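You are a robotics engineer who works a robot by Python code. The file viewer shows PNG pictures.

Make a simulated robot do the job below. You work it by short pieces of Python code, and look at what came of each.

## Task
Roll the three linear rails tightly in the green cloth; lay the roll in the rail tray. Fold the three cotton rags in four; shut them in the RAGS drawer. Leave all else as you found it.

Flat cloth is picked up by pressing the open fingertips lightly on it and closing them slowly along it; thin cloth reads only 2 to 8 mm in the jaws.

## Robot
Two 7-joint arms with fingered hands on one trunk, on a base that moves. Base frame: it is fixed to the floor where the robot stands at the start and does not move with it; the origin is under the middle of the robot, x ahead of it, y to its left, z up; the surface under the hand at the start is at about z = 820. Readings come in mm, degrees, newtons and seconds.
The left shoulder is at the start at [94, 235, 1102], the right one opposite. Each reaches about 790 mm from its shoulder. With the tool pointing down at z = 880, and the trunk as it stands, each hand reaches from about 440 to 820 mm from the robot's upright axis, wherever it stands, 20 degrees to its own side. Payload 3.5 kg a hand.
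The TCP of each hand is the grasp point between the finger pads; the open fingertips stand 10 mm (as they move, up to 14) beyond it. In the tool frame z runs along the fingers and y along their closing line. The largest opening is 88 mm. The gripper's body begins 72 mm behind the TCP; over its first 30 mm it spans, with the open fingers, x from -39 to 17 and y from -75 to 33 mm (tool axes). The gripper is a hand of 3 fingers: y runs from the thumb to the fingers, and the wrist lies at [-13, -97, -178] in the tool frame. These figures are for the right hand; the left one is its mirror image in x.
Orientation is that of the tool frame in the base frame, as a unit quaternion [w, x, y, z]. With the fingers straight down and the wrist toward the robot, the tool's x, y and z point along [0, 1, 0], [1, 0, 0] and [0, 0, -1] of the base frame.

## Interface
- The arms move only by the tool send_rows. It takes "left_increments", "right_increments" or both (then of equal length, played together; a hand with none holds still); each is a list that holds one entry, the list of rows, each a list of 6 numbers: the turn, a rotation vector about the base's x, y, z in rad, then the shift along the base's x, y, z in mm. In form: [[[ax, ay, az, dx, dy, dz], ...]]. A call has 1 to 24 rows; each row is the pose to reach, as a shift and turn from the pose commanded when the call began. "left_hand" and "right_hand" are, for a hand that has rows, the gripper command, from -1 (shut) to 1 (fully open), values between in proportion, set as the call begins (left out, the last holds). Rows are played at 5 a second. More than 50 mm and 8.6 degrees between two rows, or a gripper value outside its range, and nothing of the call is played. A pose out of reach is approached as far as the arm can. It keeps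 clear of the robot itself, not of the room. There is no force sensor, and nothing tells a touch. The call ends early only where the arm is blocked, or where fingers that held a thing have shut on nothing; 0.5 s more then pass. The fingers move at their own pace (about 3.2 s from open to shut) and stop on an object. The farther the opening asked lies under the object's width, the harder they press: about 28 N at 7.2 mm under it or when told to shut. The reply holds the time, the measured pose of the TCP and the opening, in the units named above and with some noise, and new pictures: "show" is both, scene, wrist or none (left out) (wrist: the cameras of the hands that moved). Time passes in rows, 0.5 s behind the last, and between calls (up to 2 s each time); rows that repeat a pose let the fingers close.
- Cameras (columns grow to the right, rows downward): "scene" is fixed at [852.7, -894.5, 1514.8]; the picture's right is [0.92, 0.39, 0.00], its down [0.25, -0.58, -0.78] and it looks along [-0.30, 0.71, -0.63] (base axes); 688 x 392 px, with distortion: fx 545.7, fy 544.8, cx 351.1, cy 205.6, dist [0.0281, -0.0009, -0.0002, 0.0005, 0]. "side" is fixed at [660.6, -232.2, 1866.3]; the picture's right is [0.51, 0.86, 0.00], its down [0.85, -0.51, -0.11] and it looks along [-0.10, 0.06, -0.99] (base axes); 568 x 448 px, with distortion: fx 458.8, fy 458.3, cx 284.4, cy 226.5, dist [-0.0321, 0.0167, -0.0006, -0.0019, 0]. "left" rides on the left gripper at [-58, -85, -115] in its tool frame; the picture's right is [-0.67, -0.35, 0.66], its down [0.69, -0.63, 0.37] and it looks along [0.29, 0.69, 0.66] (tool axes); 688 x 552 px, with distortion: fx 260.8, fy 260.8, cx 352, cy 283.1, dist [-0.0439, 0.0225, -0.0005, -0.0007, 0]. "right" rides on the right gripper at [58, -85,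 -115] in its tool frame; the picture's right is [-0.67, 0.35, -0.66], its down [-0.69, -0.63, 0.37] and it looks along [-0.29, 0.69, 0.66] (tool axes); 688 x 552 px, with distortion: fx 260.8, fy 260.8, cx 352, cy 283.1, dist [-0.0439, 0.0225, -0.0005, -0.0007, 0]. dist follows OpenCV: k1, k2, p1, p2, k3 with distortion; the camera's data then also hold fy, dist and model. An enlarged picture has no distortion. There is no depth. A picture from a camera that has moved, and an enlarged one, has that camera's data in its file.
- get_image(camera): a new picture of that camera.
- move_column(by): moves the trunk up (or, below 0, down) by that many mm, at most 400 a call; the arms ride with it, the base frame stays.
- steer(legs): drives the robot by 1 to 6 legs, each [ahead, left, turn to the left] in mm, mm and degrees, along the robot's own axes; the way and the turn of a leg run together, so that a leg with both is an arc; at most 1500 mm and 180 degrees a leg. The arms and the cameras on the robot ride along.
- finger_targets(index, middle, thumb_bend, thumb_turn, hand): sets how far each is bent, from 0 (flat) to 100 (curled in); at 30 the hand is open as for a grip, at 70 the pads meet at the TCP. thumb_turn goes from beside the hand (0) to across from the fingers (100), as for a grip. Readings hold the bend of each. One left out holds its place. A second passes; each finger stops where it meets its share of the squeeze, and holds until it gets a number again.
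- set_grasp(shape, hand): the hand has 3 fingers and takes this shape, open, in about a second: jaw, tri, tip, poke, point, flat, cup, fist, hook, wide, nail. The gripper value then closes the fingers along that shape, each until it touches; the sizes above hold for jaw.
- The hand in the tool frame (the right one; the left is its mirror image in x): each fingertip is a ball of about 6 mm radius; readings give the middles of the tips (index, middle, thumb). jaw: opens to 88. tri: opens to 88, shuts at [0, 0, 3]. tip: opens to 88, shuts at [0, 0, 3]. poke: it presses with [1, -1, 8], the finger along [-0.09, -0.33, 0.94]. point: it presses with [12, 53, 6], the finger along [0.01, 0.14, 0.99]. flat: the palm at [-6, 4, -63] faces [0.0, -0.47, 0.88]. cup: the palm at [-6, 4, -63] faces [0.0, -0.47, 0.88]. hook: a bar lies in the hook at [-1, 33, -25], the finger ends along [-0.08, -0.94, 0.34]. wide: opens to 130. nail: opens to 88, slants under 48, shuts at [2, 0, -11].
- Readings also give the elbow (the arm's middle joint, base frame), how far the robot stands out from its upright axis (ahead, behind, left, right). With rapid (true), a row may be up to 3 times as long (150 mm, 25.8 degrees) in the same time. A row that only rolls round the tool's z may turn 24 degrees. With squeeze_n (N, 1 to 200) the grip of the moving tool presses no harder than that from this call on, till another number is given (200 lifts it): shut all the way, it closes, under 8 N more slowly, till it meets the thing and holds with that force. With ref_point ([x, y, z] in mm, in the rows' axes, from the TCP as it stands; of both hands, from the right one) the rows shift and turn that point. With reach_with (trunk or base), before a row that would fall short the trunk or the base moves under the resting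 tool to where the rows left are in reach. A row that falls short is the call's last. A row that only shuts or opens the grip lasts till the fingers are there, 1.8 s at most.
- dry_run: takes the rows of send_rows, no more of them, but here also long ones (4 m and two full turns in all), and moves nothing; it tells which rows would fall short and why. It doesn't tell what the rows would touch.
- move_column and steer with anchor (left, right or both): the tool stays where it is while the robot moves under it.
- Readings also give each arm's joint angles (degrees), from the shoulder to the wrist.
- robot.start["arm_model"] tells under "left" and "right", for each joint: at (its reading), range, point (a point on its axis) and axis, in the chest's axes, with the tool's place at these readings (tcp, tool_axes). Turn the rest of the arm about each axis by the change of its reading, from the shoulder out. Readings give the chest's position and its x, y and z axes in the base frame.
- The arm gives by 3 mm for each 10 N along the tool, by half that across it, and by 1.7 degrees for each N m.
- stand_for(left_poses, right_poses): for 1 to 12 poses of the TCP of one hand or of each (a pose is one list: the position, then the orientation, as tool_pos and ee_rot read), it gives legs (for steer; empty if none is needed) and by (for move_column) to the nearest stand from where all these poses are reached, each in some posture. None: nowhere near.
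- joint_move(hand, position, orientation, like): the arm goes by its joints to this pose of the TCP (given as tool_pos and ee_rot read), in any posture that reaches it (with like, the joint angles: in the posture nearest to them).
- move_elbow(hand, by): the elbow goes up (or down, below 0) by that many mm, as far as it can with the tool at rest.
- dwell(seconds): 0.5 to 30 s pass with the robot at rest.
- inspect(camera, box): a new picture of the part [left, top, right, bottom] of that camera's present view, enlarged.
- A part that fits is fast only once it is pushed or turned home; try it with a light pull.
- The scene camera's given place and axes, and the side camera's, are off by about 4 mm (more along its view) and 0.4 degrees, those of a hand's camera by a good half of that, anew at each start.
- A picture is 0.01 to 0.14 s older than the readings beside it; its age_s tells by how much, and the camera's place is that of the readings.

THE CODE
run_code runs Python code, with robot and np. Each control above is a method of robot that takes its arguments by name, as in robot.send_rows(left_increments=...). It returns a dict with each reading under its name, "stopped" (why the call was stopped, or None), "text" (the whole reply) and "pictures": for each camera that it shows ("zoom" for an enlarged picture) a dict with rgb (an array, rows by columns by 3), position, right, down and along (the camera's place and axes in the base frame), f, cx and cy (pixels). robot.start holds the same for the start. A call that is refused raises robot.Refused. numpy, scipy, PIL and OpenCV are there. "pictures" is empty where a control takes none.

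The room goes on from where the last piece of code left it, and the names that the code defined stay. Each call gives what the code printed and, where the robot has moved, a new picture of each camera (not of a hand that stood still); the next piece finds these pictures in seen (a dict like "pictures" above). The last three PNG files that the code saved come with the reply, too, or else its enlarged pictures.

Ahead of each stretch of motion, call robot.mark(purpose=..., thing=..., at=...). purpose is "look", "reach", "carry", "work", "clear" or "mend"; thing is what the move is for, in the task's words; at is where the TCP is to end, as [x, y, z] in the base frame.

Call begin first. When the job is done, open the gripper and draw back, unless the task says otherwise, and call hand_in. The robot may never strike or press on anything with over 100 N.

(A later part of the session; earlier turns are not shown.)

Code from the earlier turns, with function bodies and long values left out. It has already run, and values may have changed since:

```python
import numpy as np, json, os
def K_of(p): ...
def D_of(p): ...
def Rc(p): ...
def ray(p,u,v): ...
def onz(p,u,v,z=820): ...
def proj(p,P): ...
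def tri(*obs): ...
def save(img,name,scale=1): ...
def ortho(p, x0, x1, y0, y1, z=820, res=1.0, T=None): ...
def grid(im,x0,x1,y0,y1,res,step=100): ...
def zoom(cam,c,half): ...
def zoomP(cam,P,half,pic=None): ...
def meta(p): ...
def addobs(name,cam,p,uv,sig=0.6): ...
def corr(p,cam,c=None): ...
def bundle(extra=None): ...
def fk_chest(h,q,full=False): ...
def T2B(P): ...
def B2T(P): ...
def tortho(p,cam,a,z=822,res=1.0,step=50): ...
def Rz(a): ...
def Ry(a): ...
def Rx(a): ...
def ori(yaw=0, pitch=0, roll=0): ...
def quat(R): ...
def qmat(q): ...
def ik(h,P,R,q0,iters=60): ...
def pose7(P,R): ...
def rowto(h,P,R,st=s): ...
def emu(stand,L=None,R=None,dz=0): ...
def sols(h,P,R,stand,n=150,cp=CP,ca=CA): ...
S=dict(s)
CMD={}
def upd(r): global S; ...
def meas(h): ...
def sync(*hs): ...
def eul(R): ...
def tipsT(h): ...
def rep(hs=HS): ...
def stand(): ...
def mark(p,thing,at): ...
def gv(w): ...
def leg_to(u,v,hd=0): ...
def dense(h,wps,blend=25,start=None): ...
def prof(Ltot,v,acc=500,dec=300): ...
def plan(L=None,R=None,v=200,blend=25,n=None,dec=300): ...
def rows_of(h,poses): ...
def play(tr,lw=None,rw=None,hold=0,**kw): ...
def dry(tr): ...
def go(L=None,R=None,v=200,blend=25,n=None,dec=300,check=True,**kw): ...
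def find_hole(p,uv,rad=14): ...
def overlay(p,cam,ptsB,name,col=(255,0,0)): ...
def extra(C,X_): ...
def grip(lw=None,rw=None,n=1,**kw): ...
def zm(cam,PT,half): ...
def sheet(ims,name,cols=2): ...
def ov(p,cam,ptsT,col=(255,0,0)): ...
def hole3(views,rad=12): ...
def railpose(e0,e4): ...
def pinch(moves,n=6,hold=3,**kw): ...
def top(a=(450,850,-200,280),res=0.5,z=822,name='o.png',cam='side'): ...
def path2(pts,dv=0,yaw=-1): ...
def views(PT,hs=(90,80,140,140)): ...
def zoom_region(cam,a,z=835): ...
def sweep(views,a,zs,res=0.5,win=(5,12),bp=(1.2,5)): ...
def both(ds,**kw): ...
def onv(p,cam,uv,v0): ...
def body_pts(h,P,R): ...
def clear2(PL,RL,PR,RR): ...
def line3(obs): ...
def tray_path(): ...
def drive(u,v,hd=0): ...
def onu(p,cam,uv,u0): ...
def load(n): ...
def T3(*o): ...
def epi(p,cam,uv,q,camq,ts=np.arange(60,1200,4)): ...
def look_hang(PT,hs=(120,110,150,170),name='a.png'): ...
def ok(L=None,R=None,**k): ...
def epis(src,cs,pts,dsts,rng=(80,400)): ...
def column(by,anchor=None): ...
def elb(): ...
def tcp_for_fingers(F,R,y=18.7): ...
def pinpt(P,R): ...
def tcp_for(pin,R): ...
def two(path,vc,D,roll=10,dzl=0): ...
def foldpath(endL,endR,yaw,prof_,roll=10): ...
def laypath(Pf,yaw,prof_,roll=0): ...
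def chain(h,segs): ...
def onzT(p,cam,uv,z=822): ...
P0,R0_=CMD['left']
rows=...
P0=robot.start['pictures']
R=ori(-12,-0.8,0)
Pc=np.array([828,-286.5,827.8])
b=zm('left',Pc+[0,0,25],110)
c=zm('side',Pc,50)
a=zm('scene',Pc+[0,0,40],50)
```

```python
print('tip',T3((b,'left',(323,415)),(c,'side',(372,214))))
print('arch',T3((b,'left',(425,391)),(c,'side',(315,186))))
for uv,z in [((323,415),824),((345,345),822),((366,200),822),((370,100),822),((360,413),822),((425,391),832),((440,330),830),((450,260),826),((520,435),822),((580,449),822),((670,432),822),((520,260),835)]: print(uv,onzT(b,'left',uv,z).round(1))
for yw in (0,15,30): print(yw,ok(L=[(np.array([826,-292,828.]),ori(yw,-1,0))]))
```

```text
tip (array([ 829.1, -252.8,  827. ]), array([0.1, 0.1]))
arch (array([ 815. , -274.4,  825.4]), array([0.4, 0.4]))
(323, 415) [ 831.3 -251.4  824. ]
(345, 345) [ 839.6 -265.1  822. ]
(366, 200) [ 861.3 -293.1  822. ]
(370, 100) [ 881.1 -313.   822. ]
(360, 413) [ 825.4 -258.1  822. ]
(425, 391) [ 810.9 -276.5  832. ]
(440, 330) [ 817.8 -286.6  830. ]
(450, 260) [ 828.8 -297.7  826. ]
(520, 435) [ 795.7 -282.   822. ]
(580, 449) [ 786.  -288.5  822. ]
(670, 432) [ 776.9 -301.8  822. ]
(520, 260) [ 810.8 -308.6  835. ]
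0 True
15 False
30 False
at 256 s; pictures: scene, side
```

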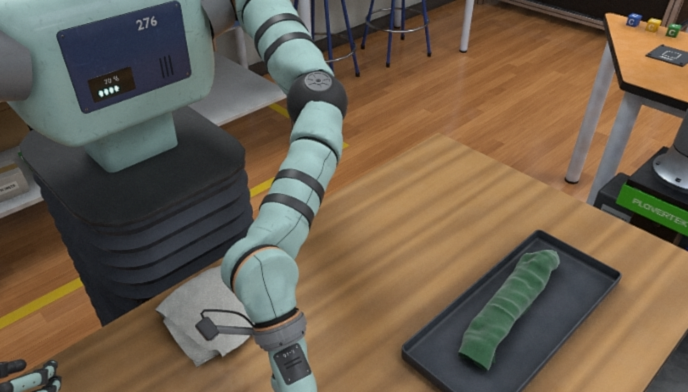

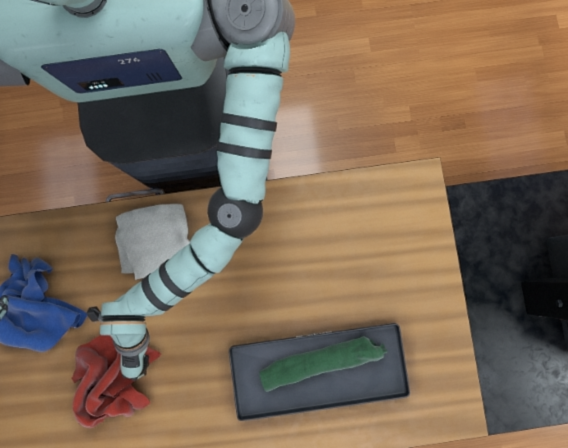

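```python
R=ori(-3,-0.8,0);Pc=np.array([823.5,-297.5,828.0])
mark('mend','red cotton rag (corner)',Pc)
Ps,Rs=CMD['left']
rows=[(Ps+(Pc+[0,0,28]-Ps)*0.5,ori(-8,-0.8,0)),(Pc+[0,0,26],R),(Pc+[0,0,23],R),(Pc+[0,0,20],R),(Pc+[0,0,16],R),(Pc+[0,0,12],R),(Pc+[0,0,8],R),(Pc+[0,0,4],R),(Pc+[0,0,1.5],R),(Pc,R)]
play({'left':rows},lw=39);print(tipsT('left'))
b0=zm('left',Pc,110)
play({'left':[(Pc,R)]*10},lw=0);print(tipsT('left'),S['left_fingertips'])
b=zm('left',Pc,110);c=zm('side',Pc,50);sheet([b0,b,c],'a.png')
```

```text
left joints allow a turn about the tool's z of: [40.0, -10.0]
L t=258.2 [ 823.6 -297.6  831. ] ypr [-3.  -0.4  0.2] dev [ 0.1 -0.1  3. ] w 38.1 bend [52.0, 52.0, 53.0, 100.0] q [ 79  -6 -81  34  59 -63  88]
[[ 848.018 -303.394  826.849]
 [ 849.921 -289.981  828.697]
 [ 798.03  -296.227  826.432]]
left joints allow a turn about the tool's z of: [40.0, -10.0]
L t=262.2 [ 823.7 -298.1  831.1] ypr [-3.  -0.4  0.2] dev [ 0.2 -0.6  3.1] w 0.0 bend [71.0, 72.0, 70.0, 100.0] q [ 79  -6 -81  34  59 -63  88]
[[ 824.138 -302.82   827.791]
 [ 823.971 -288.796  829.526]
 [ 816.579 -298.013  828.253]] [[-4.7, 0.7, 3.3], [9.3, -0.2, 1.6], [-0.3, -7.1, 2.8]]
at 262 s; pictures: scene, left, side, a.png
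```

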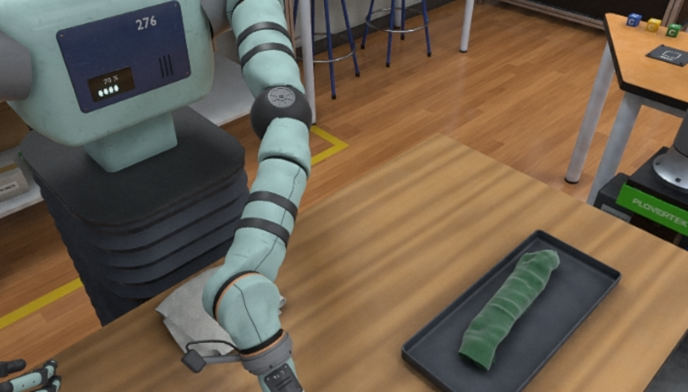

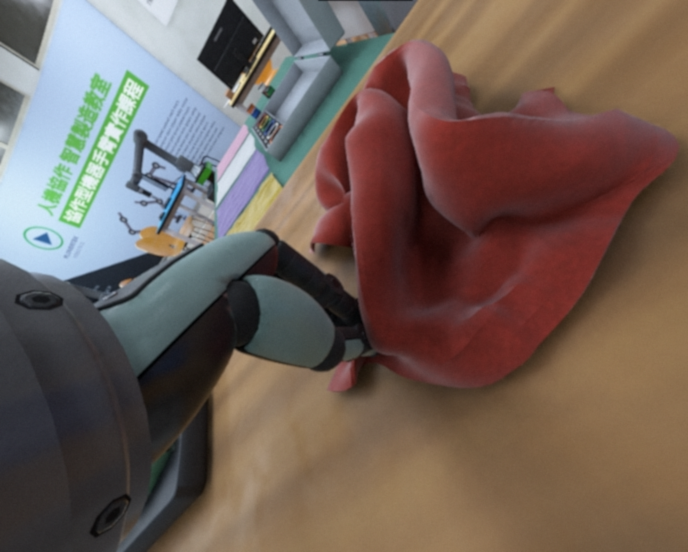

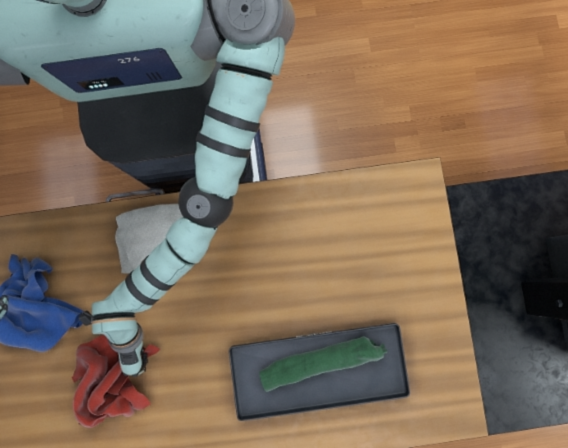

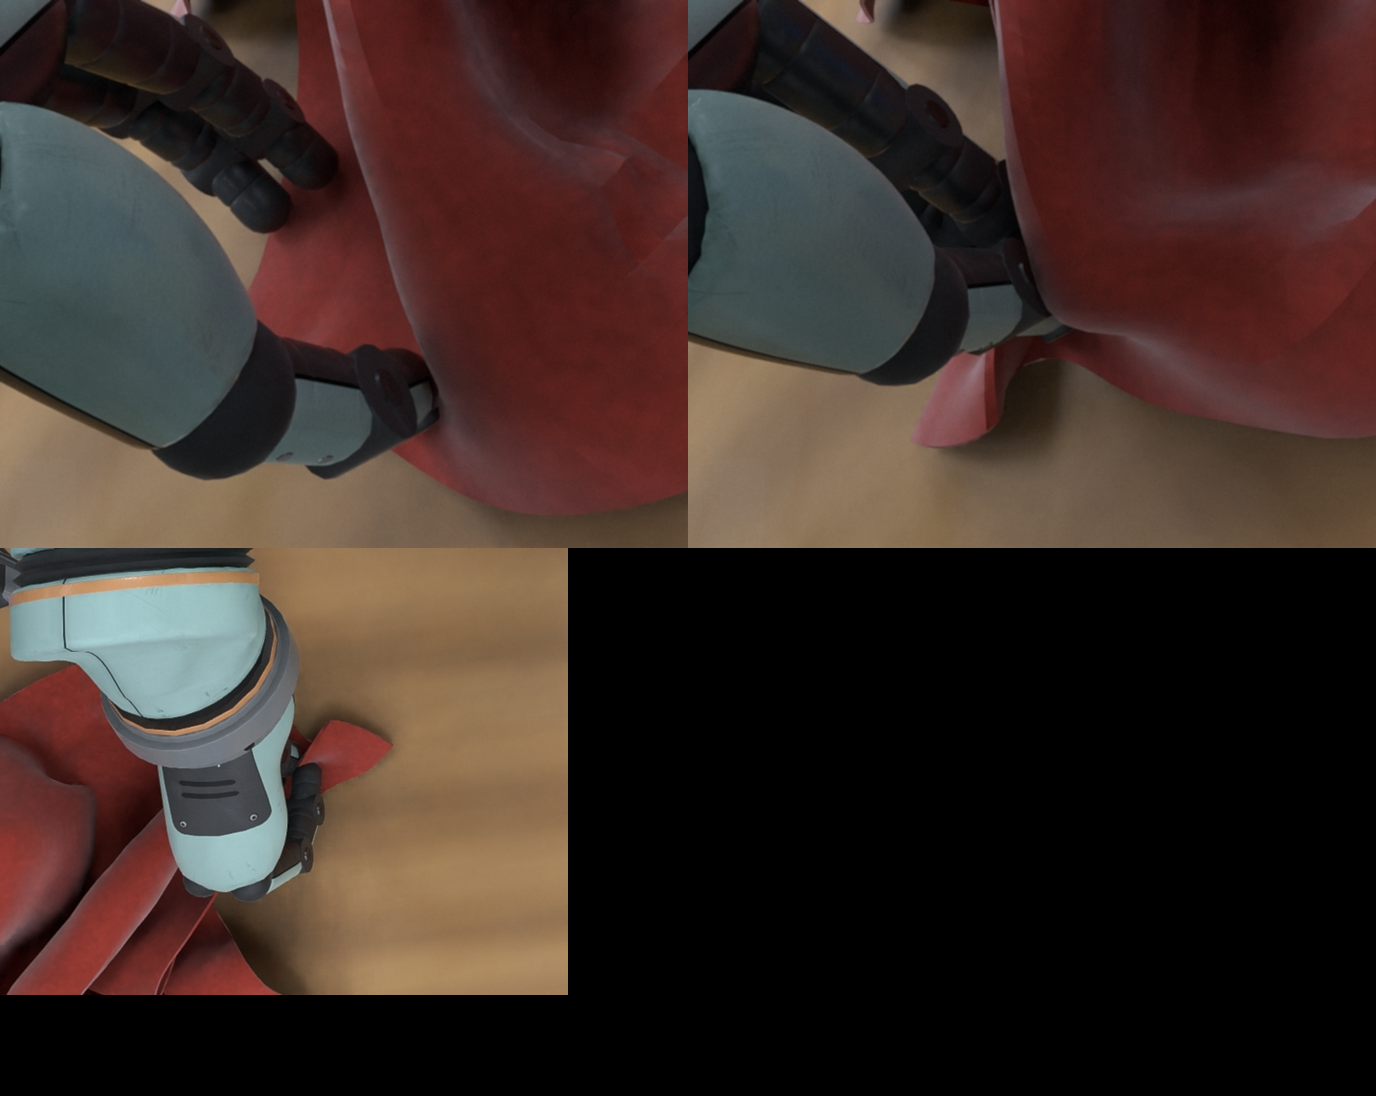

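```python
mark('work','red cotton rag (hang by a corner)',(720,-230,1295))
W=[Pc+[-3,-3,60],(np.array([805,-310,1030.]),ori(-8,-8,0)),(np.array([770,-295,1200.]),ori(-12,-16,0)),(np.array([720,-230,1295.]),ori(-15,-20,0))]
tr=plan(L=W,v=170);dry(tr)
play({'left':tr['left'][:4]});ft=S['left_fingertips'];print(ft)
if ft[2][1]<-2.5:
    play({'left':tr['left'][4:]});print(S['left_fingertips']);elb()
a,c,b,d=look_hang(np.array([720,-240,1090.]),(150,80,170,200))
```

```text
dry(17 rows): every row is in reach
left joints allow a turn about the tool's z of: [80.0, -30.0]
L t=263.6 [ 815.2 -303.5  938. ] ypr [-4.5 -3.   0.1] dev [0.  0.2 1.3] w 0.0 bend [71.0, 72.0, 70.0, 100.0] q [ 90   6 -83  59  70 -78 101]
[[-4.7, 0.7, 3.3], [9.3, -0.2, 1.6], [-0.3, -7.1, 2.8]]
left joints allow a turn about the tool's z of: [130.0, -80.0]
L t=266.8 [ 720.3 -229.9 1296.3] ypr [-14.9 -19.8   0.1] dev [0.3 0.1 1.3] w 0.0 bend [71.0, 72.0, 70.0, 100.0] q [ 118   41  -64  102   97 -102  106]
[[-5.0, -0.5, 3.5], [9.3, -0.2, 1.6], [0.7, -5.9, 3.0]]
elbows [[558.0, 103.0, 1368.0], [375.0, -689.0, 1096.0]]
at 267 s; pictures: scene, left, side, a.png
```

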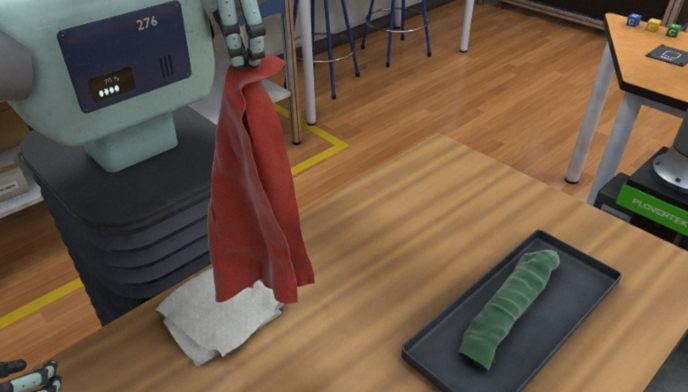

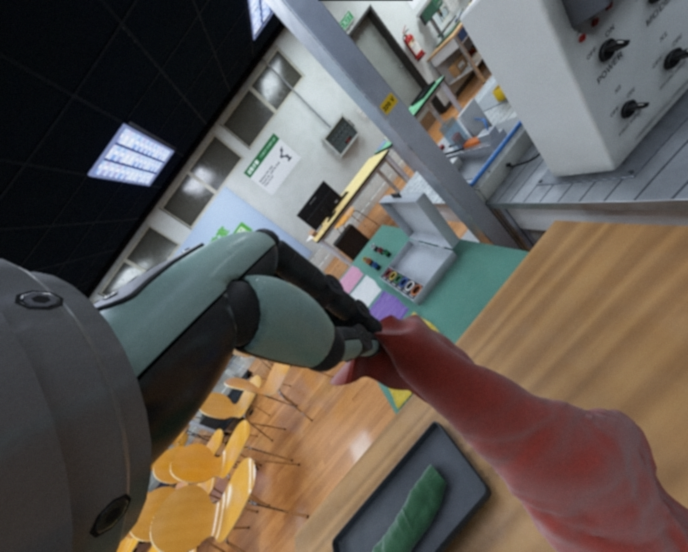

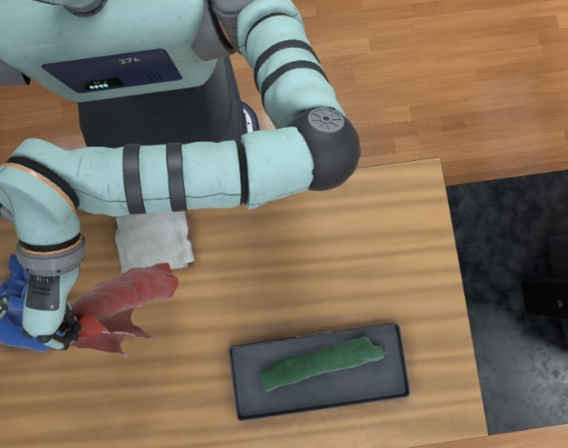

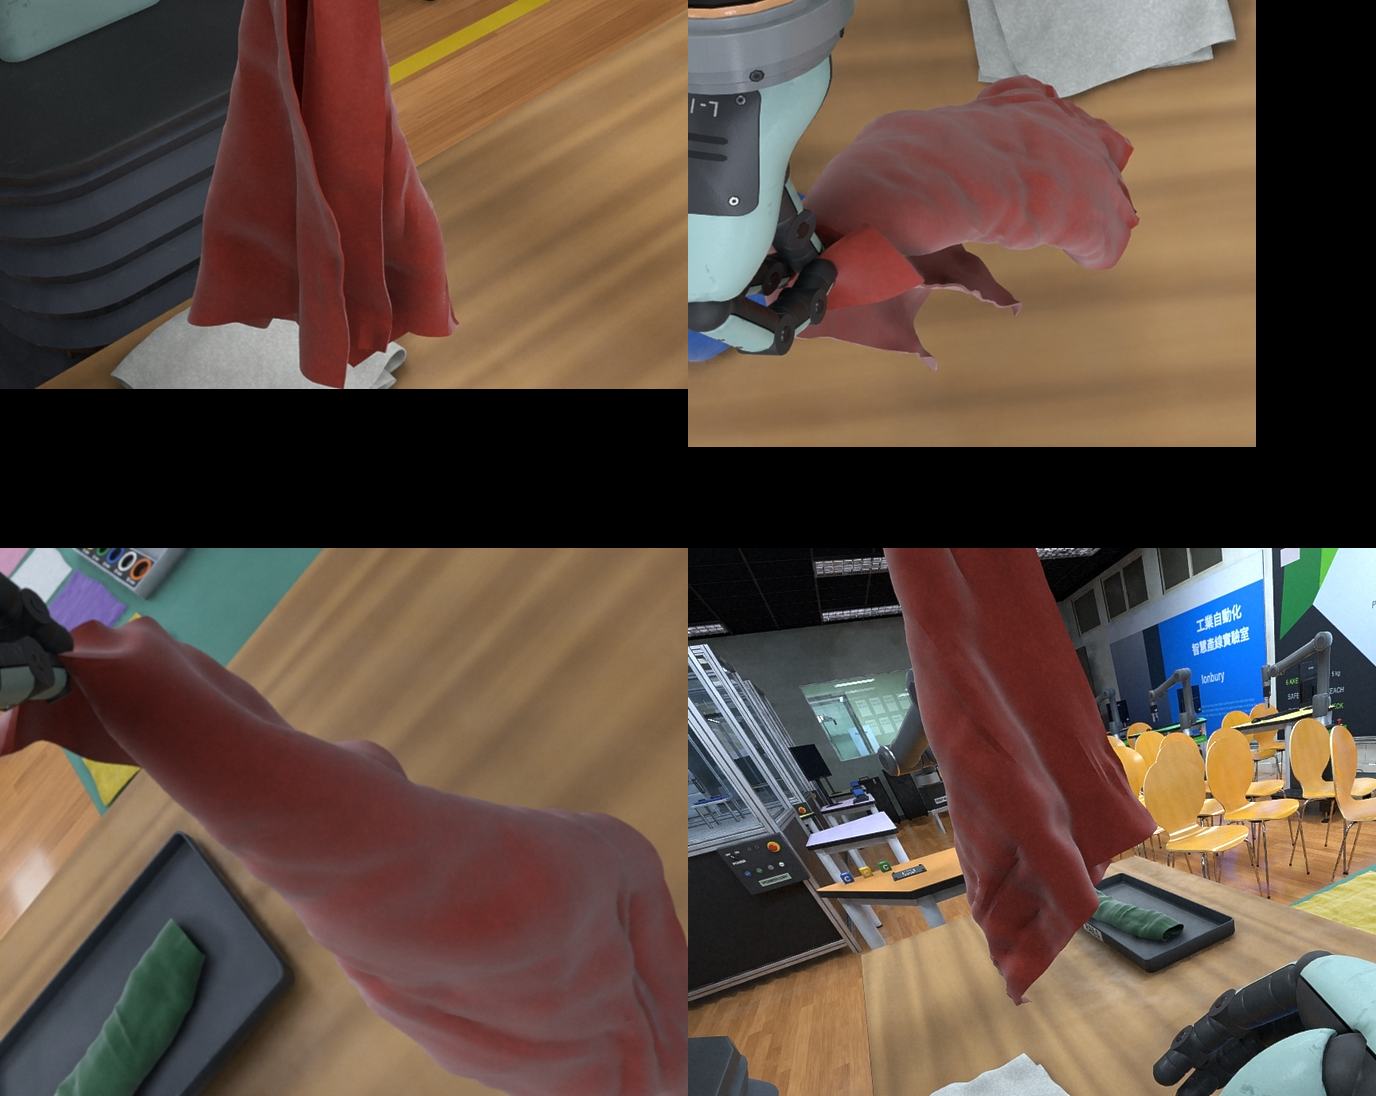

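```python
a=robot.inspect(camera='scene',box=[170,210,370,323])['pictures']['zoom']
a2=robot.inspect(camera='scene',box=[160,30,380,154])['pictures']['zoom']
c=zm('side',np.array([720,-240,1030.]),55);d=zm('right',np.array([720,-240,1010.]),120)
sheet([a,c,a2,d],'a.png')
```

```text
at 269 s; pictures: a.png
```

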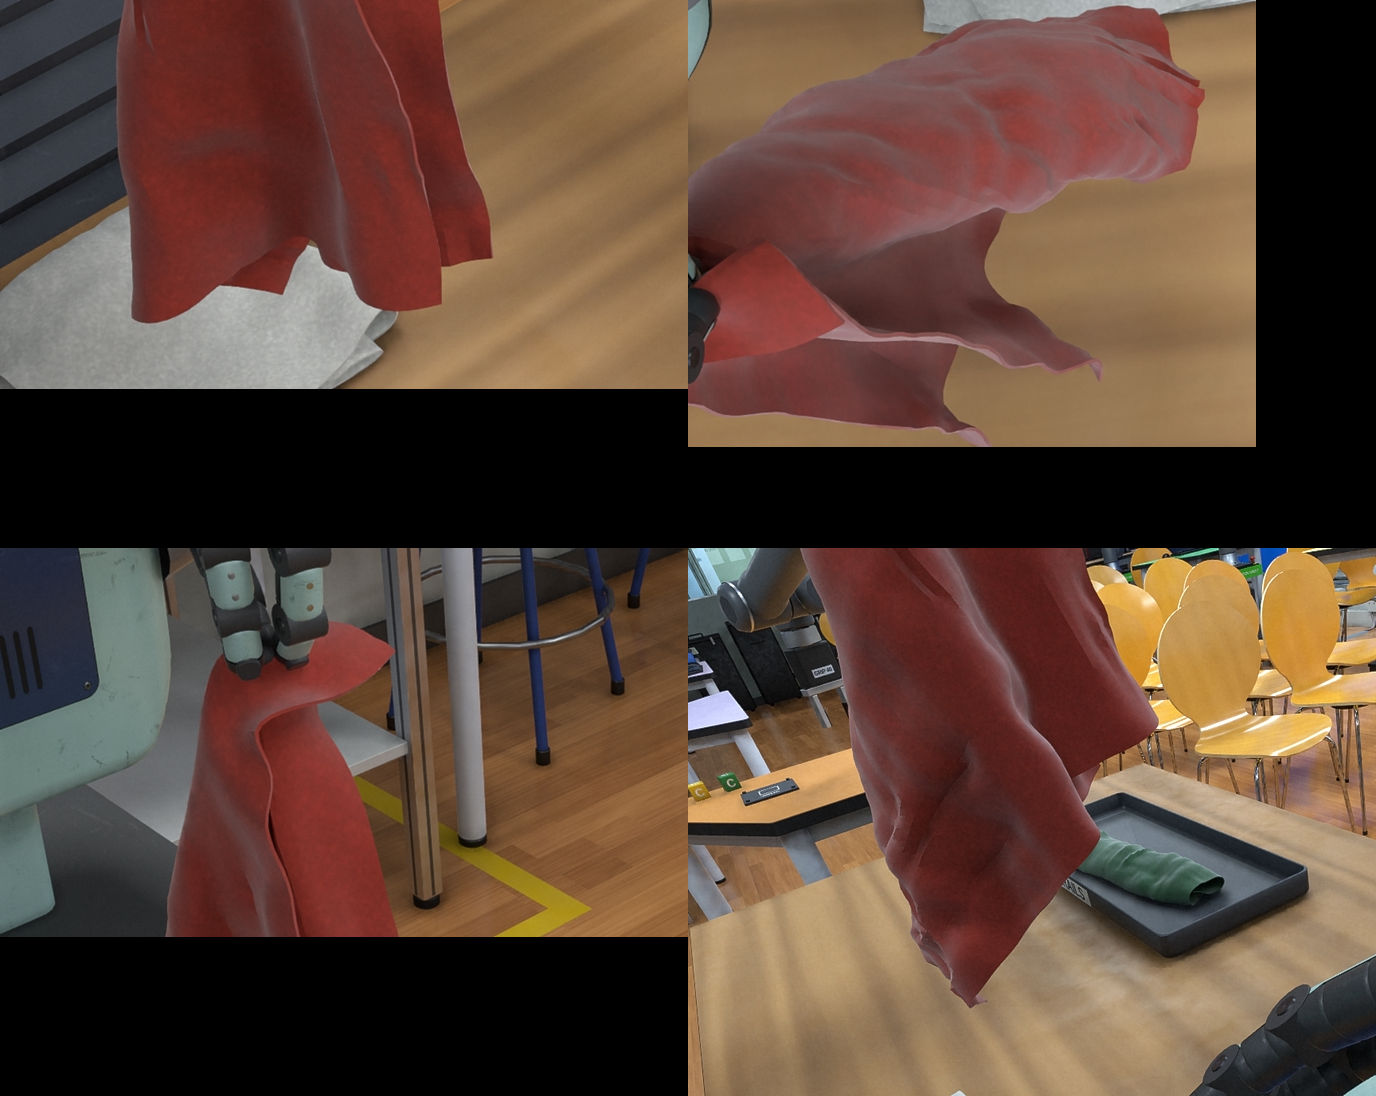

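```python
pin=pinpt(*meas('left'));print(pin)
CF,e=T3((a,'scene',(441,304)),(d,'right',(470,178)));print('CF',CF,e,np.linalg.norm(CF-pin),proj(corr(c,'side'),T2B(CF)))
CT,e=T3((a,'scene',(492,258)),(c,'side',(412,378)));print('CT',CT,e,np.linalg.norm(CT-pin))
LO,e=T3((a,'scene',(283,293)),(d,'right',(285,458)));print('LO',LO,e,np.linalg.norm(LO-pin))
print('e3',T3((a,'scene',(352,275)),(c,'side',(256,400))))
for yw in (-120,-130,-140):
  for P in [(680,-190,1300),(660,-220,1300)]:
    print(yw,P,ok(L=[(np.array(P,float),ori(yw,-25,10))]))
```

```text
[ 718.102 -229.306 1292.293]
CF [ 794.1 -246.3 1037.6] [0.7 0.7] 266.3324170871881 [[285.39 440.99]]
CT [ 778.5 -207.8 1019. ] [2.8 2.8] 280.712296132818
LO [ 659.6 -228.6  924.9] [2.8 2.8] 372.0220368246259
e3 (array([ 773.6, -258. , 1044.3]), array([6.9, 6.9]))
-120 (680, -190, 1300) True
-120 (660, -220, 1300) True
-130 (680, -190, 1300) True
-130 (660, -220, 1300) True
-140 (680, -190, 1300) False
-140 (660, -220, 1300) False
at 272 s; pictures: scene, side
```

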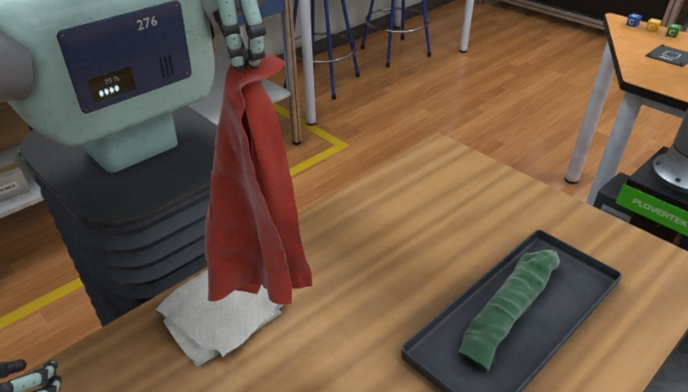

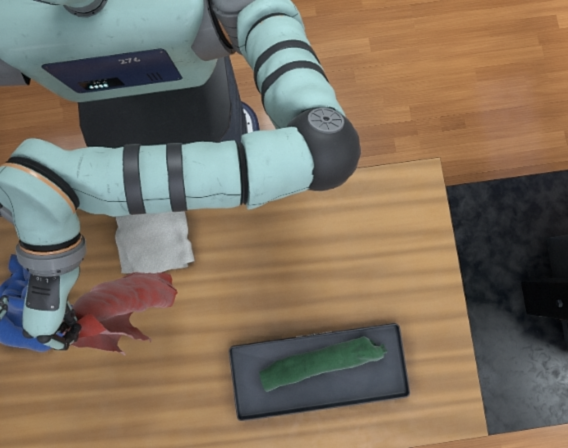

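```python
L=[(np.array([700,-150,1300.]),ori(-110,-20,0))];Rr=[(np.array([725,-315,1060.]),ori(30,0,70))]
tr=plan(L,Rr,n=17)
if dry(tr):
    mark('reach','red cotton rag (second corner)',(680,-225,1055))
    play(tr);elb();upd(robot.dwell(seconds=2.5))
a,c,b,d=look_hang(np.array([680,-205,1050.]),(90,60,130,140))
```

```text
dry(17 rows): every row is in reach
left joints allow a turn about the tool's z of: [0.0, -160.0]
right joints allow a turn about the tool's z of: [100.0, -60.0]
L t=277.0 [ 700.1 -149.4 1301.2] ypr [-109.8  -20.     0. ] dev [0.1 0.6 1.2] w 0.0 bend [73.0, 71.0, 70.0, 100.0] q [  93   39  -32   70  164 -114   -6]
R t=277.0 [ 724.8 -315.1 1060.4] ypr [30.3 -0.1 69.5] dev [-0.2 -0.1  0.4] w 22.8 bend [60.0, 60.0, 60.0, 100.0] q [ 40  51 -24  92 142 -70  33]
elbows [[587.0, 135.0, 1260.0], [464.0, -624.0, 1062.0]]
at 280 s; pictures: scene, right, left, side, a.png
```

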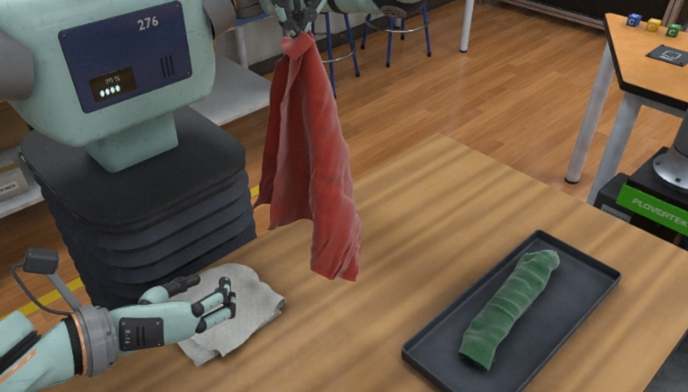

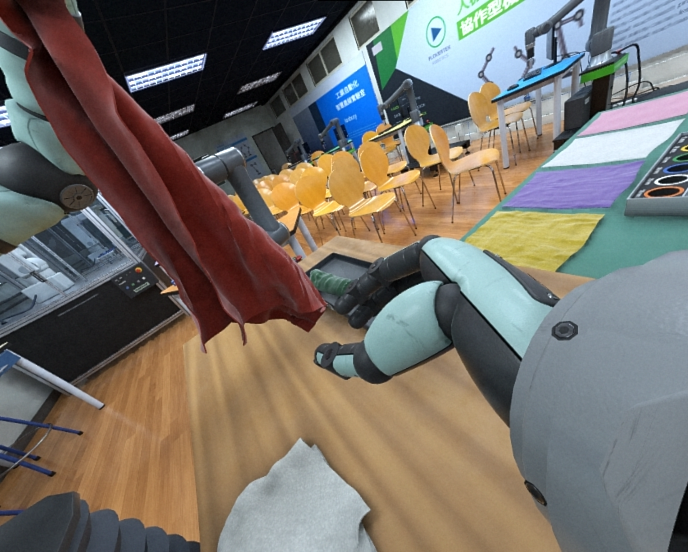

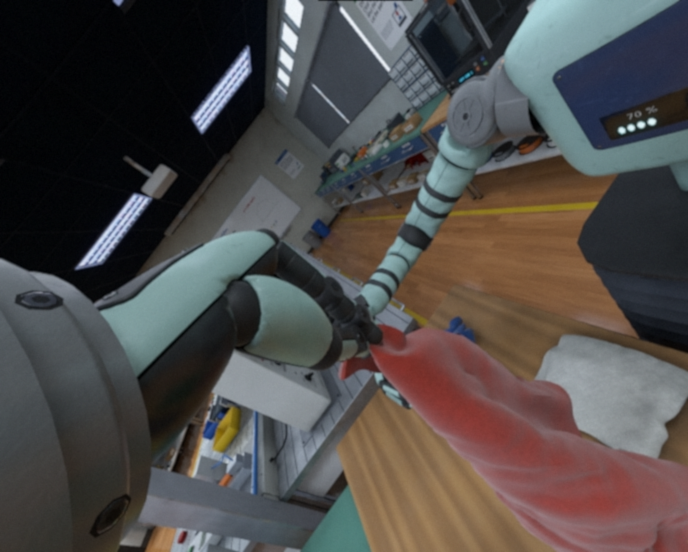

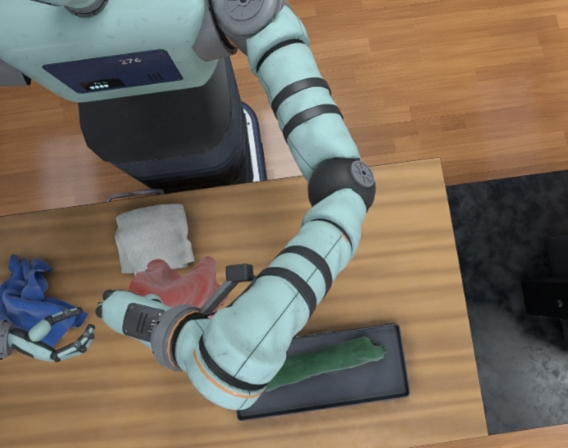

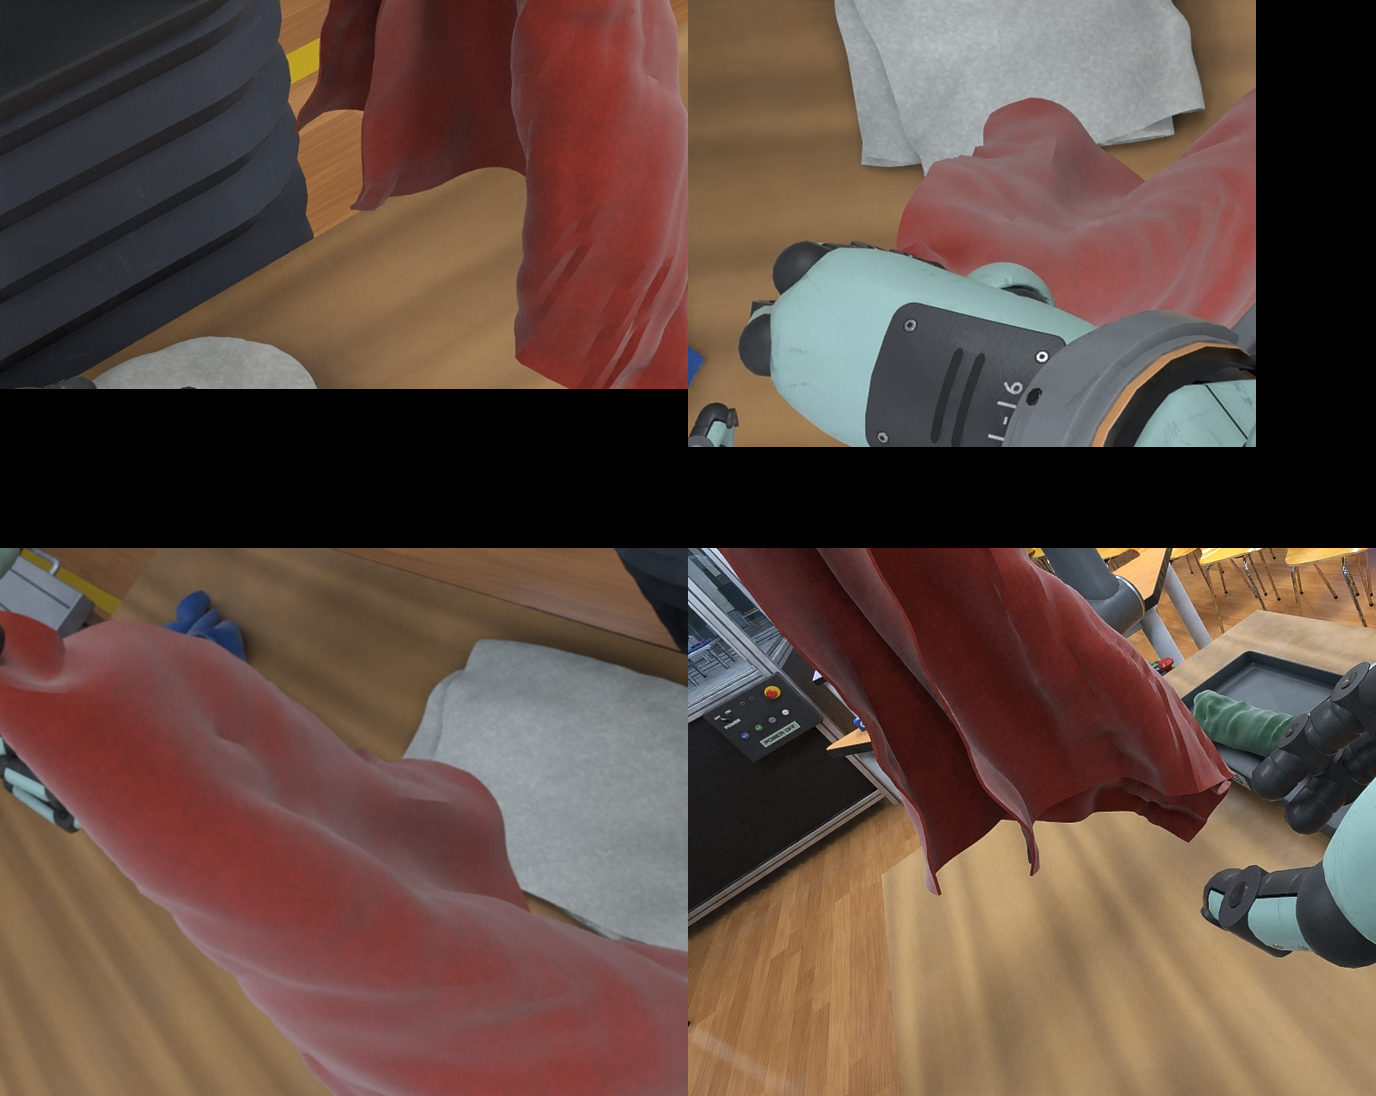

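```python
Q=np.array([660,-205,1045.])
ims=[]
for k in range(2):
    d=zm('right',Q,70);a=zm('scene',Q,45);ims+=[d,a]
    if k<1: upd(robot.dwell(seconds=0.5))
c=zm('side',Q,45)
sheet(ims+[c],'a.png')
```

```text
at 281 s; pictures: scene, side, a.png
```

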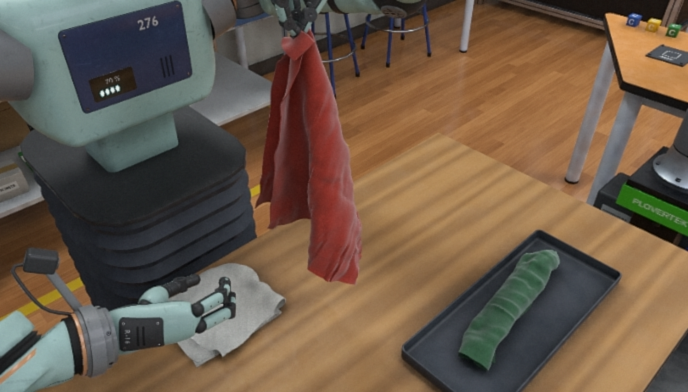

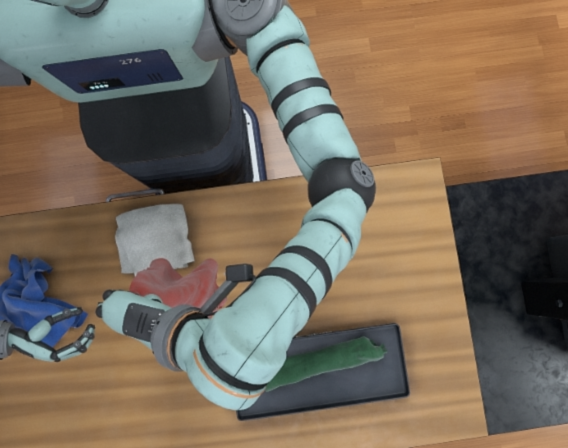

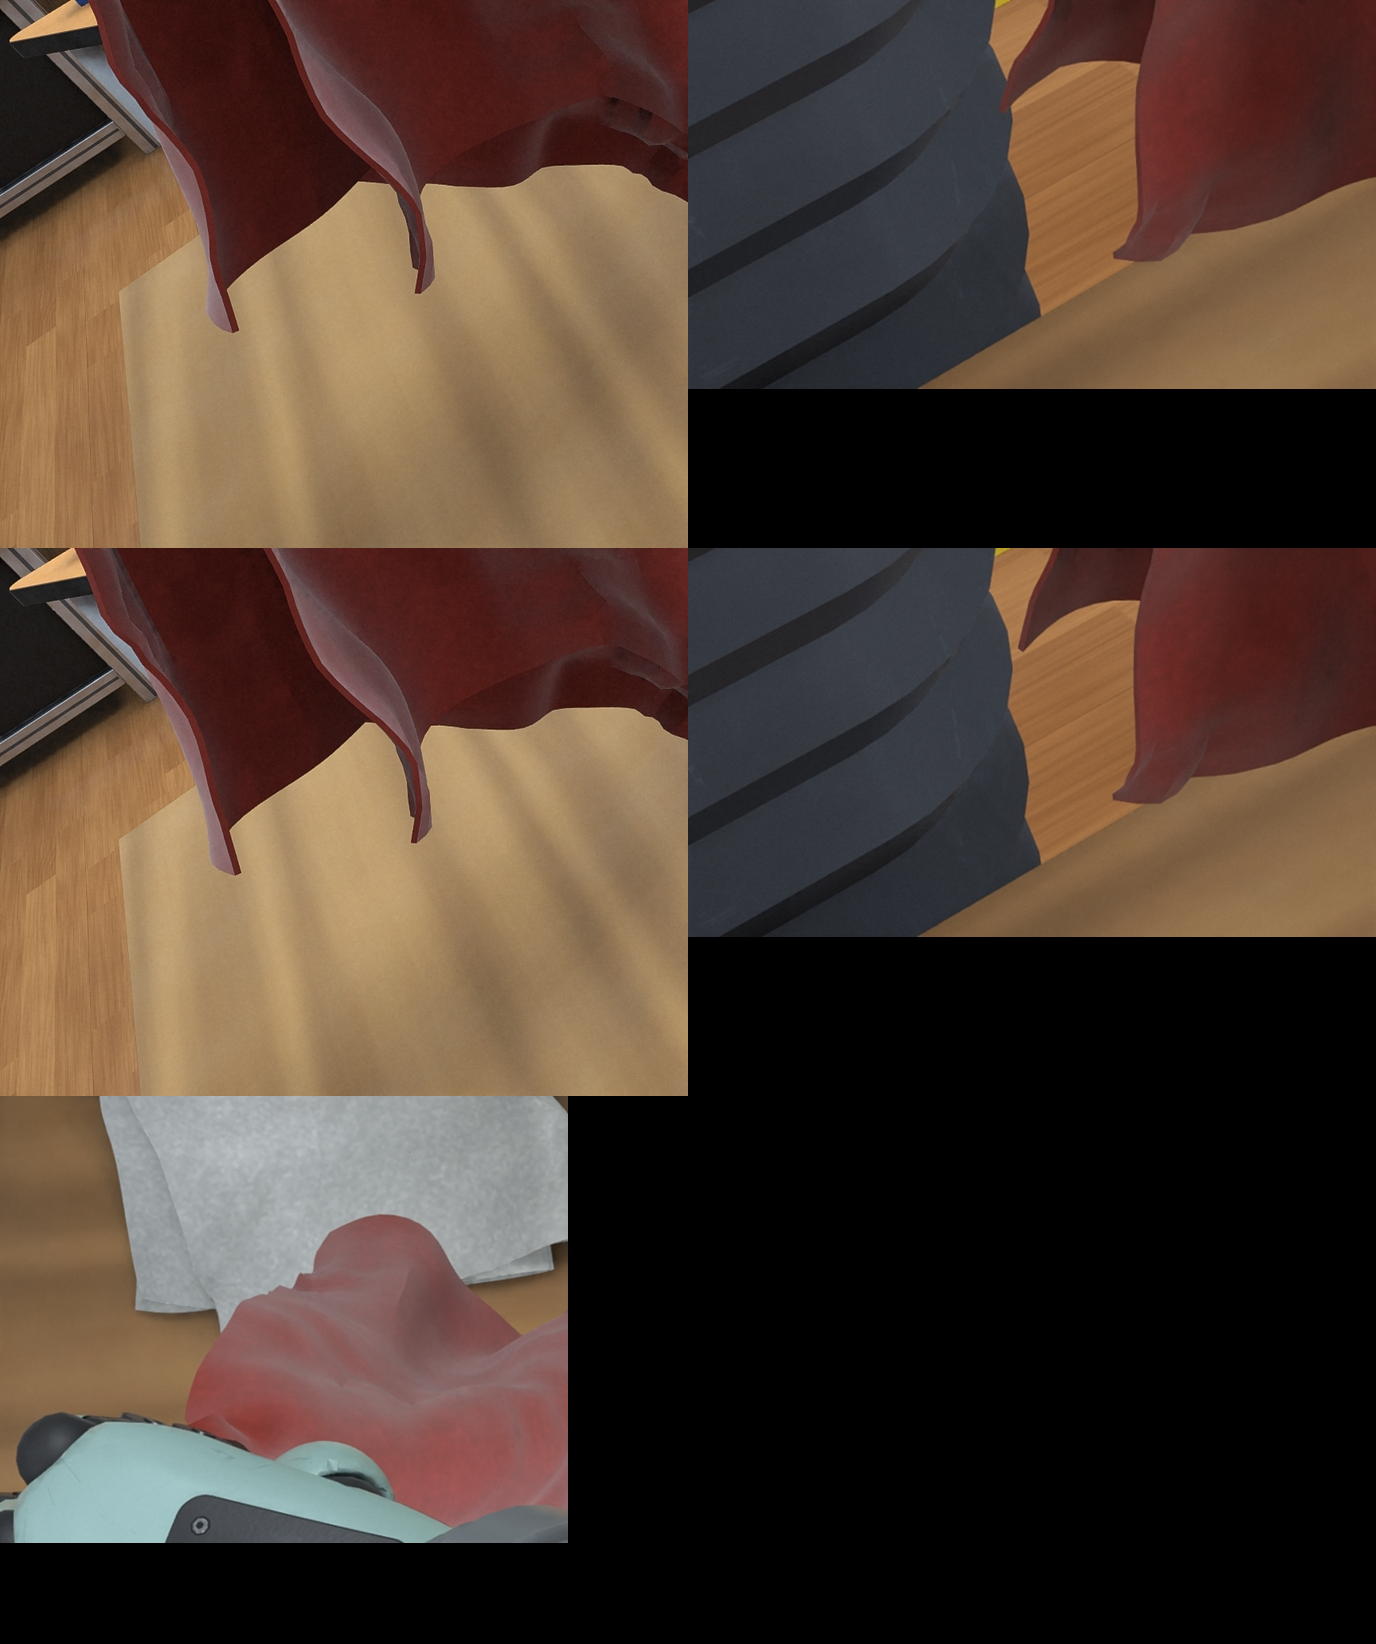

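```python
def curve3(p1,c1,pts1,p2,c2,poly2,n=300):
    poly2=np.array(poly2,float);tt=np.linspace(0,len(poly2)-1,n);q=np.c_[np.interp(tt,range(len(poly2)),poly2[:,0]),np.interp(tt,range(len(poly2)),poly2[:,1])]
    A=corr(p1,c1);B=corr(p2,c2);out=[]
    for uv in pts1:
        r=[tri((A,*uv),(B,*w)) for w in q];k=int(np.argmin([x[1][0] for x in r]));out.append(B2T(r[k][0]));print('  ',uv,q[k].round(),out[-1].round(1),round(r[k][1][0],1))
    return np.array(out)
pin=pinpt(*meas('left'))
CF,e=T3((a,'scene',(333,101)),(d,'right',(238,326)));print('CF',CF,e,np.linalg.norm(CF-pin))
CT,e=T3((a,'scene',(425,249)),(d,'right',(414,294)));print('CT',CT,e,np.linalg.norm(CT-pin))
print('edge F');curve3(a,'scene',[(339,65),(350,35),(364,3)],d,'right',[(238,326),(224,280),(213,240),(205,195),(185,150),(160,120),(125,85),(100,55),(75,0)])
print('edge3');curve3(a,'scene',[(360,72),(385,57),(415,52),(445,53)],d,'right',[(238,326),(212,313),(230,284),(290,243),(330,208),(366,174)])
print('edge T');curve3(a,'scene',[(446,225),(446,160),(447,80),(462,10)],d,'right',[(414,294),(419,250),(416,210),(385,172),(330,125),(305,80),(285,35),(266,0)]);
```

```text
CF [ 638.  -191.7 1044.7] [1. 1.] 263.95895009507547
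CT [ 664.1 -193.6 1028. ] [0.7 0.7] 275.59823267755746
edge F
   (339, 65) [215. 248.] [ 645.6 -194.3 1060.1] 0.0
   (350, 35) [205. 194.] [ 650.6 -194.3 1069.8] 0.0
   (364, 3) [188. 157.] [ 652.5 -191.9 1076.4] 0.0
edge3
   (360, 72) [212. 313.] [ 635.1 -183.8 1045.9] 0.4
   (385, 57) [212. 313.] [ 633.2 -176.9 1043.5] 1.1
   (415, 52) [212. 313.] [ 631.7 -169.6 1040. ] 0.9
   (445, 53) [212. 313.] [ 630.6 -162.7 1036.2] 0.1
edge T
   (446, 225) [416. 211.] [ 675.  -195.7 1042.7] 0.0
   (446, 160) [371. 160.] [ 674.9 -194.  1056.3] 0.0
   (447, 80) [314.  95.] [ 674.7 -191.7 1072.5] 0.0
   (462, 10) [274.  16.] [ 678.4 -189.5 1088.3] 0.0
at 281 s; pictures: none, as the robot has not moved
```

```python
eF=np.array([.45,-.1,.89]);e3=np.array([-.3,.95,-.08]);nn=np.array([.88,.24,-.42])
Gp=CF+15*eF+16*e3
R=ori(28,15,78);print(np.round(R.T,2))
Fs=[Gp+15*nn-45*e3,Gp+12*nn-16*e3,Gp+7*nn]
W=[(tcp_for_fingers(F,R,18.0)+2*R[:,0],R) for F in Fs]
tr={'right':chain('right',[(W,dict(v=90,blend=10,dec=50))])}
if dry(tr):
    mark('reach','red cotton rag (second corner)',W[-1][0])
    play(tr);elb();print(tipsT('right'))
    a=zm('scene',Gp,45);c=zm('side',Gp,45);d=zm('right',Gp,100);sheet([a,c,d],'a.png')
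```

```text
[[ 0.13  0.3   0.94]
 [ 0.85  0.45 -0.26]
 [-0.51  0.84 -0.2 ]]
dry(14 rows): every row is in reach
right joints allow a turn about the tool's z of: [100.0, -100.0]
R t=283.9 [ 632.1 -186.1 1061.7] ypr [28.2 14.7 77.8] dev [-0.2 -0.2  0.8] w 22.8 bend [60.0, 60.0, 60.0, 100.0] q [ 44  52 -42 117 114 -44  68]
elbows [[587.0, 135.0, 1260.0], [475.0, -617.0, 1067.0]]
[[ 646.751 -174.557 1061.733]
 [ 643.649 -178.376 1048.011]
 [ 615.318 -191.504 1066.7  ]]
at 284 s; pictures: scene, right, side, a.png
```

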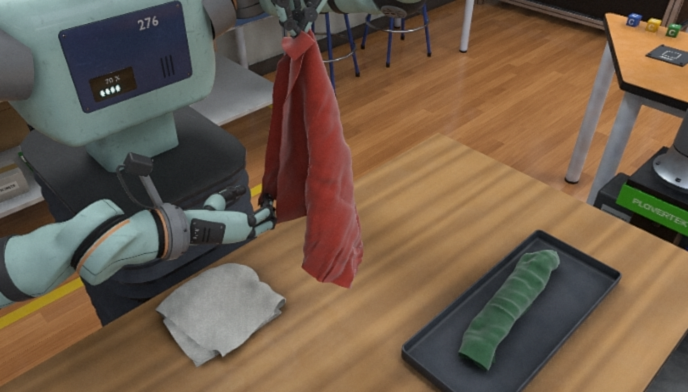

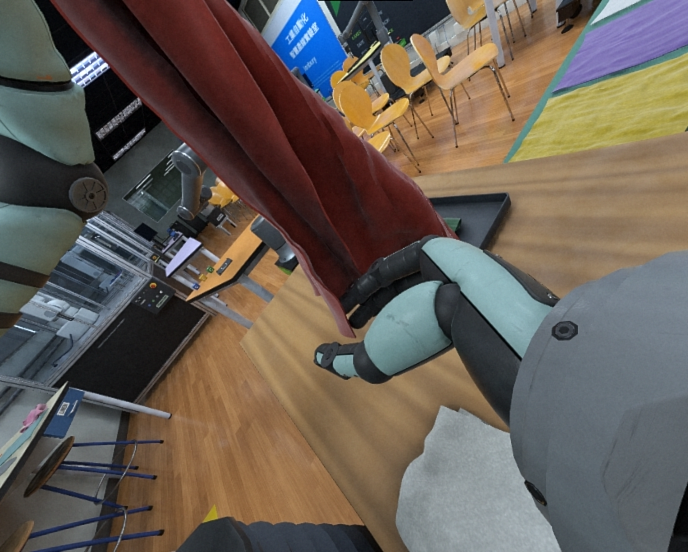

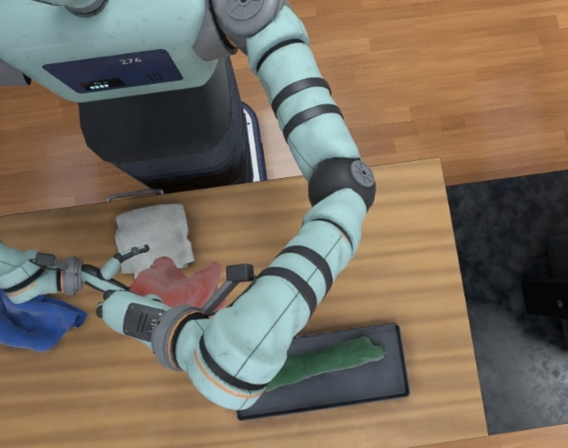

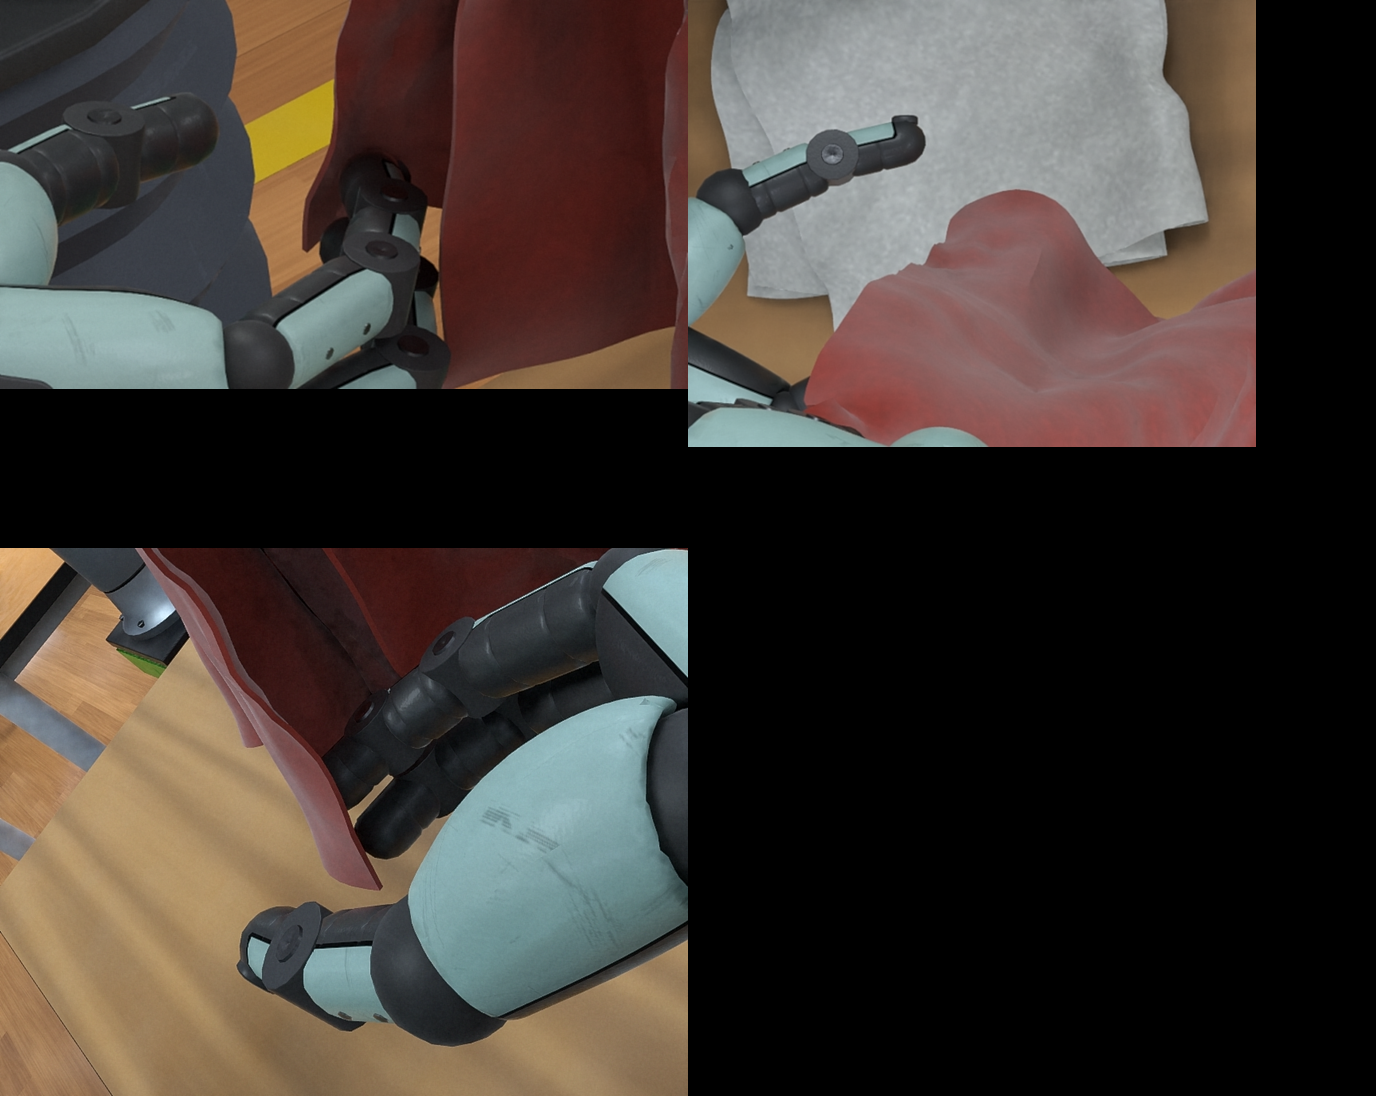

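```python
print(T3((a,'scene',(305,248)),(d,'right',(380,340))))
pinch({'right':(2,5,0)},n=3,hold=3);print(S['right_fingertips'])
a=zm('scene',Gp,45);d=zm('right',Gp,100);sheet([a,d],'a.png')
print(np.linalg.norm(pinpt(*meas('left'))-pinpt(*meas('right'))))
```

```text
(array([ 633.3, -183.1, 1044.7]), array([0.1, 0.1]))
right joints allow a turn about the tool's z of: [100.0, -100.0]
R t=285.6 [ 634.2 -181.  1061.7] ypr [28.2 14.7 77.8] dev [-0.1 -0.   0.8] w 0.0 bend [68.0, 71.0, 33.0, 100.0] q [ 44  51 -42 116 113 -43  68]
[[6.6, 5.2, 3.8], [-9.6, -0.2, 4.6], [0.9, -5.8, 4.2]]
247.9577026991807
at 286 s; pictures: scene, right, side, a.png
```

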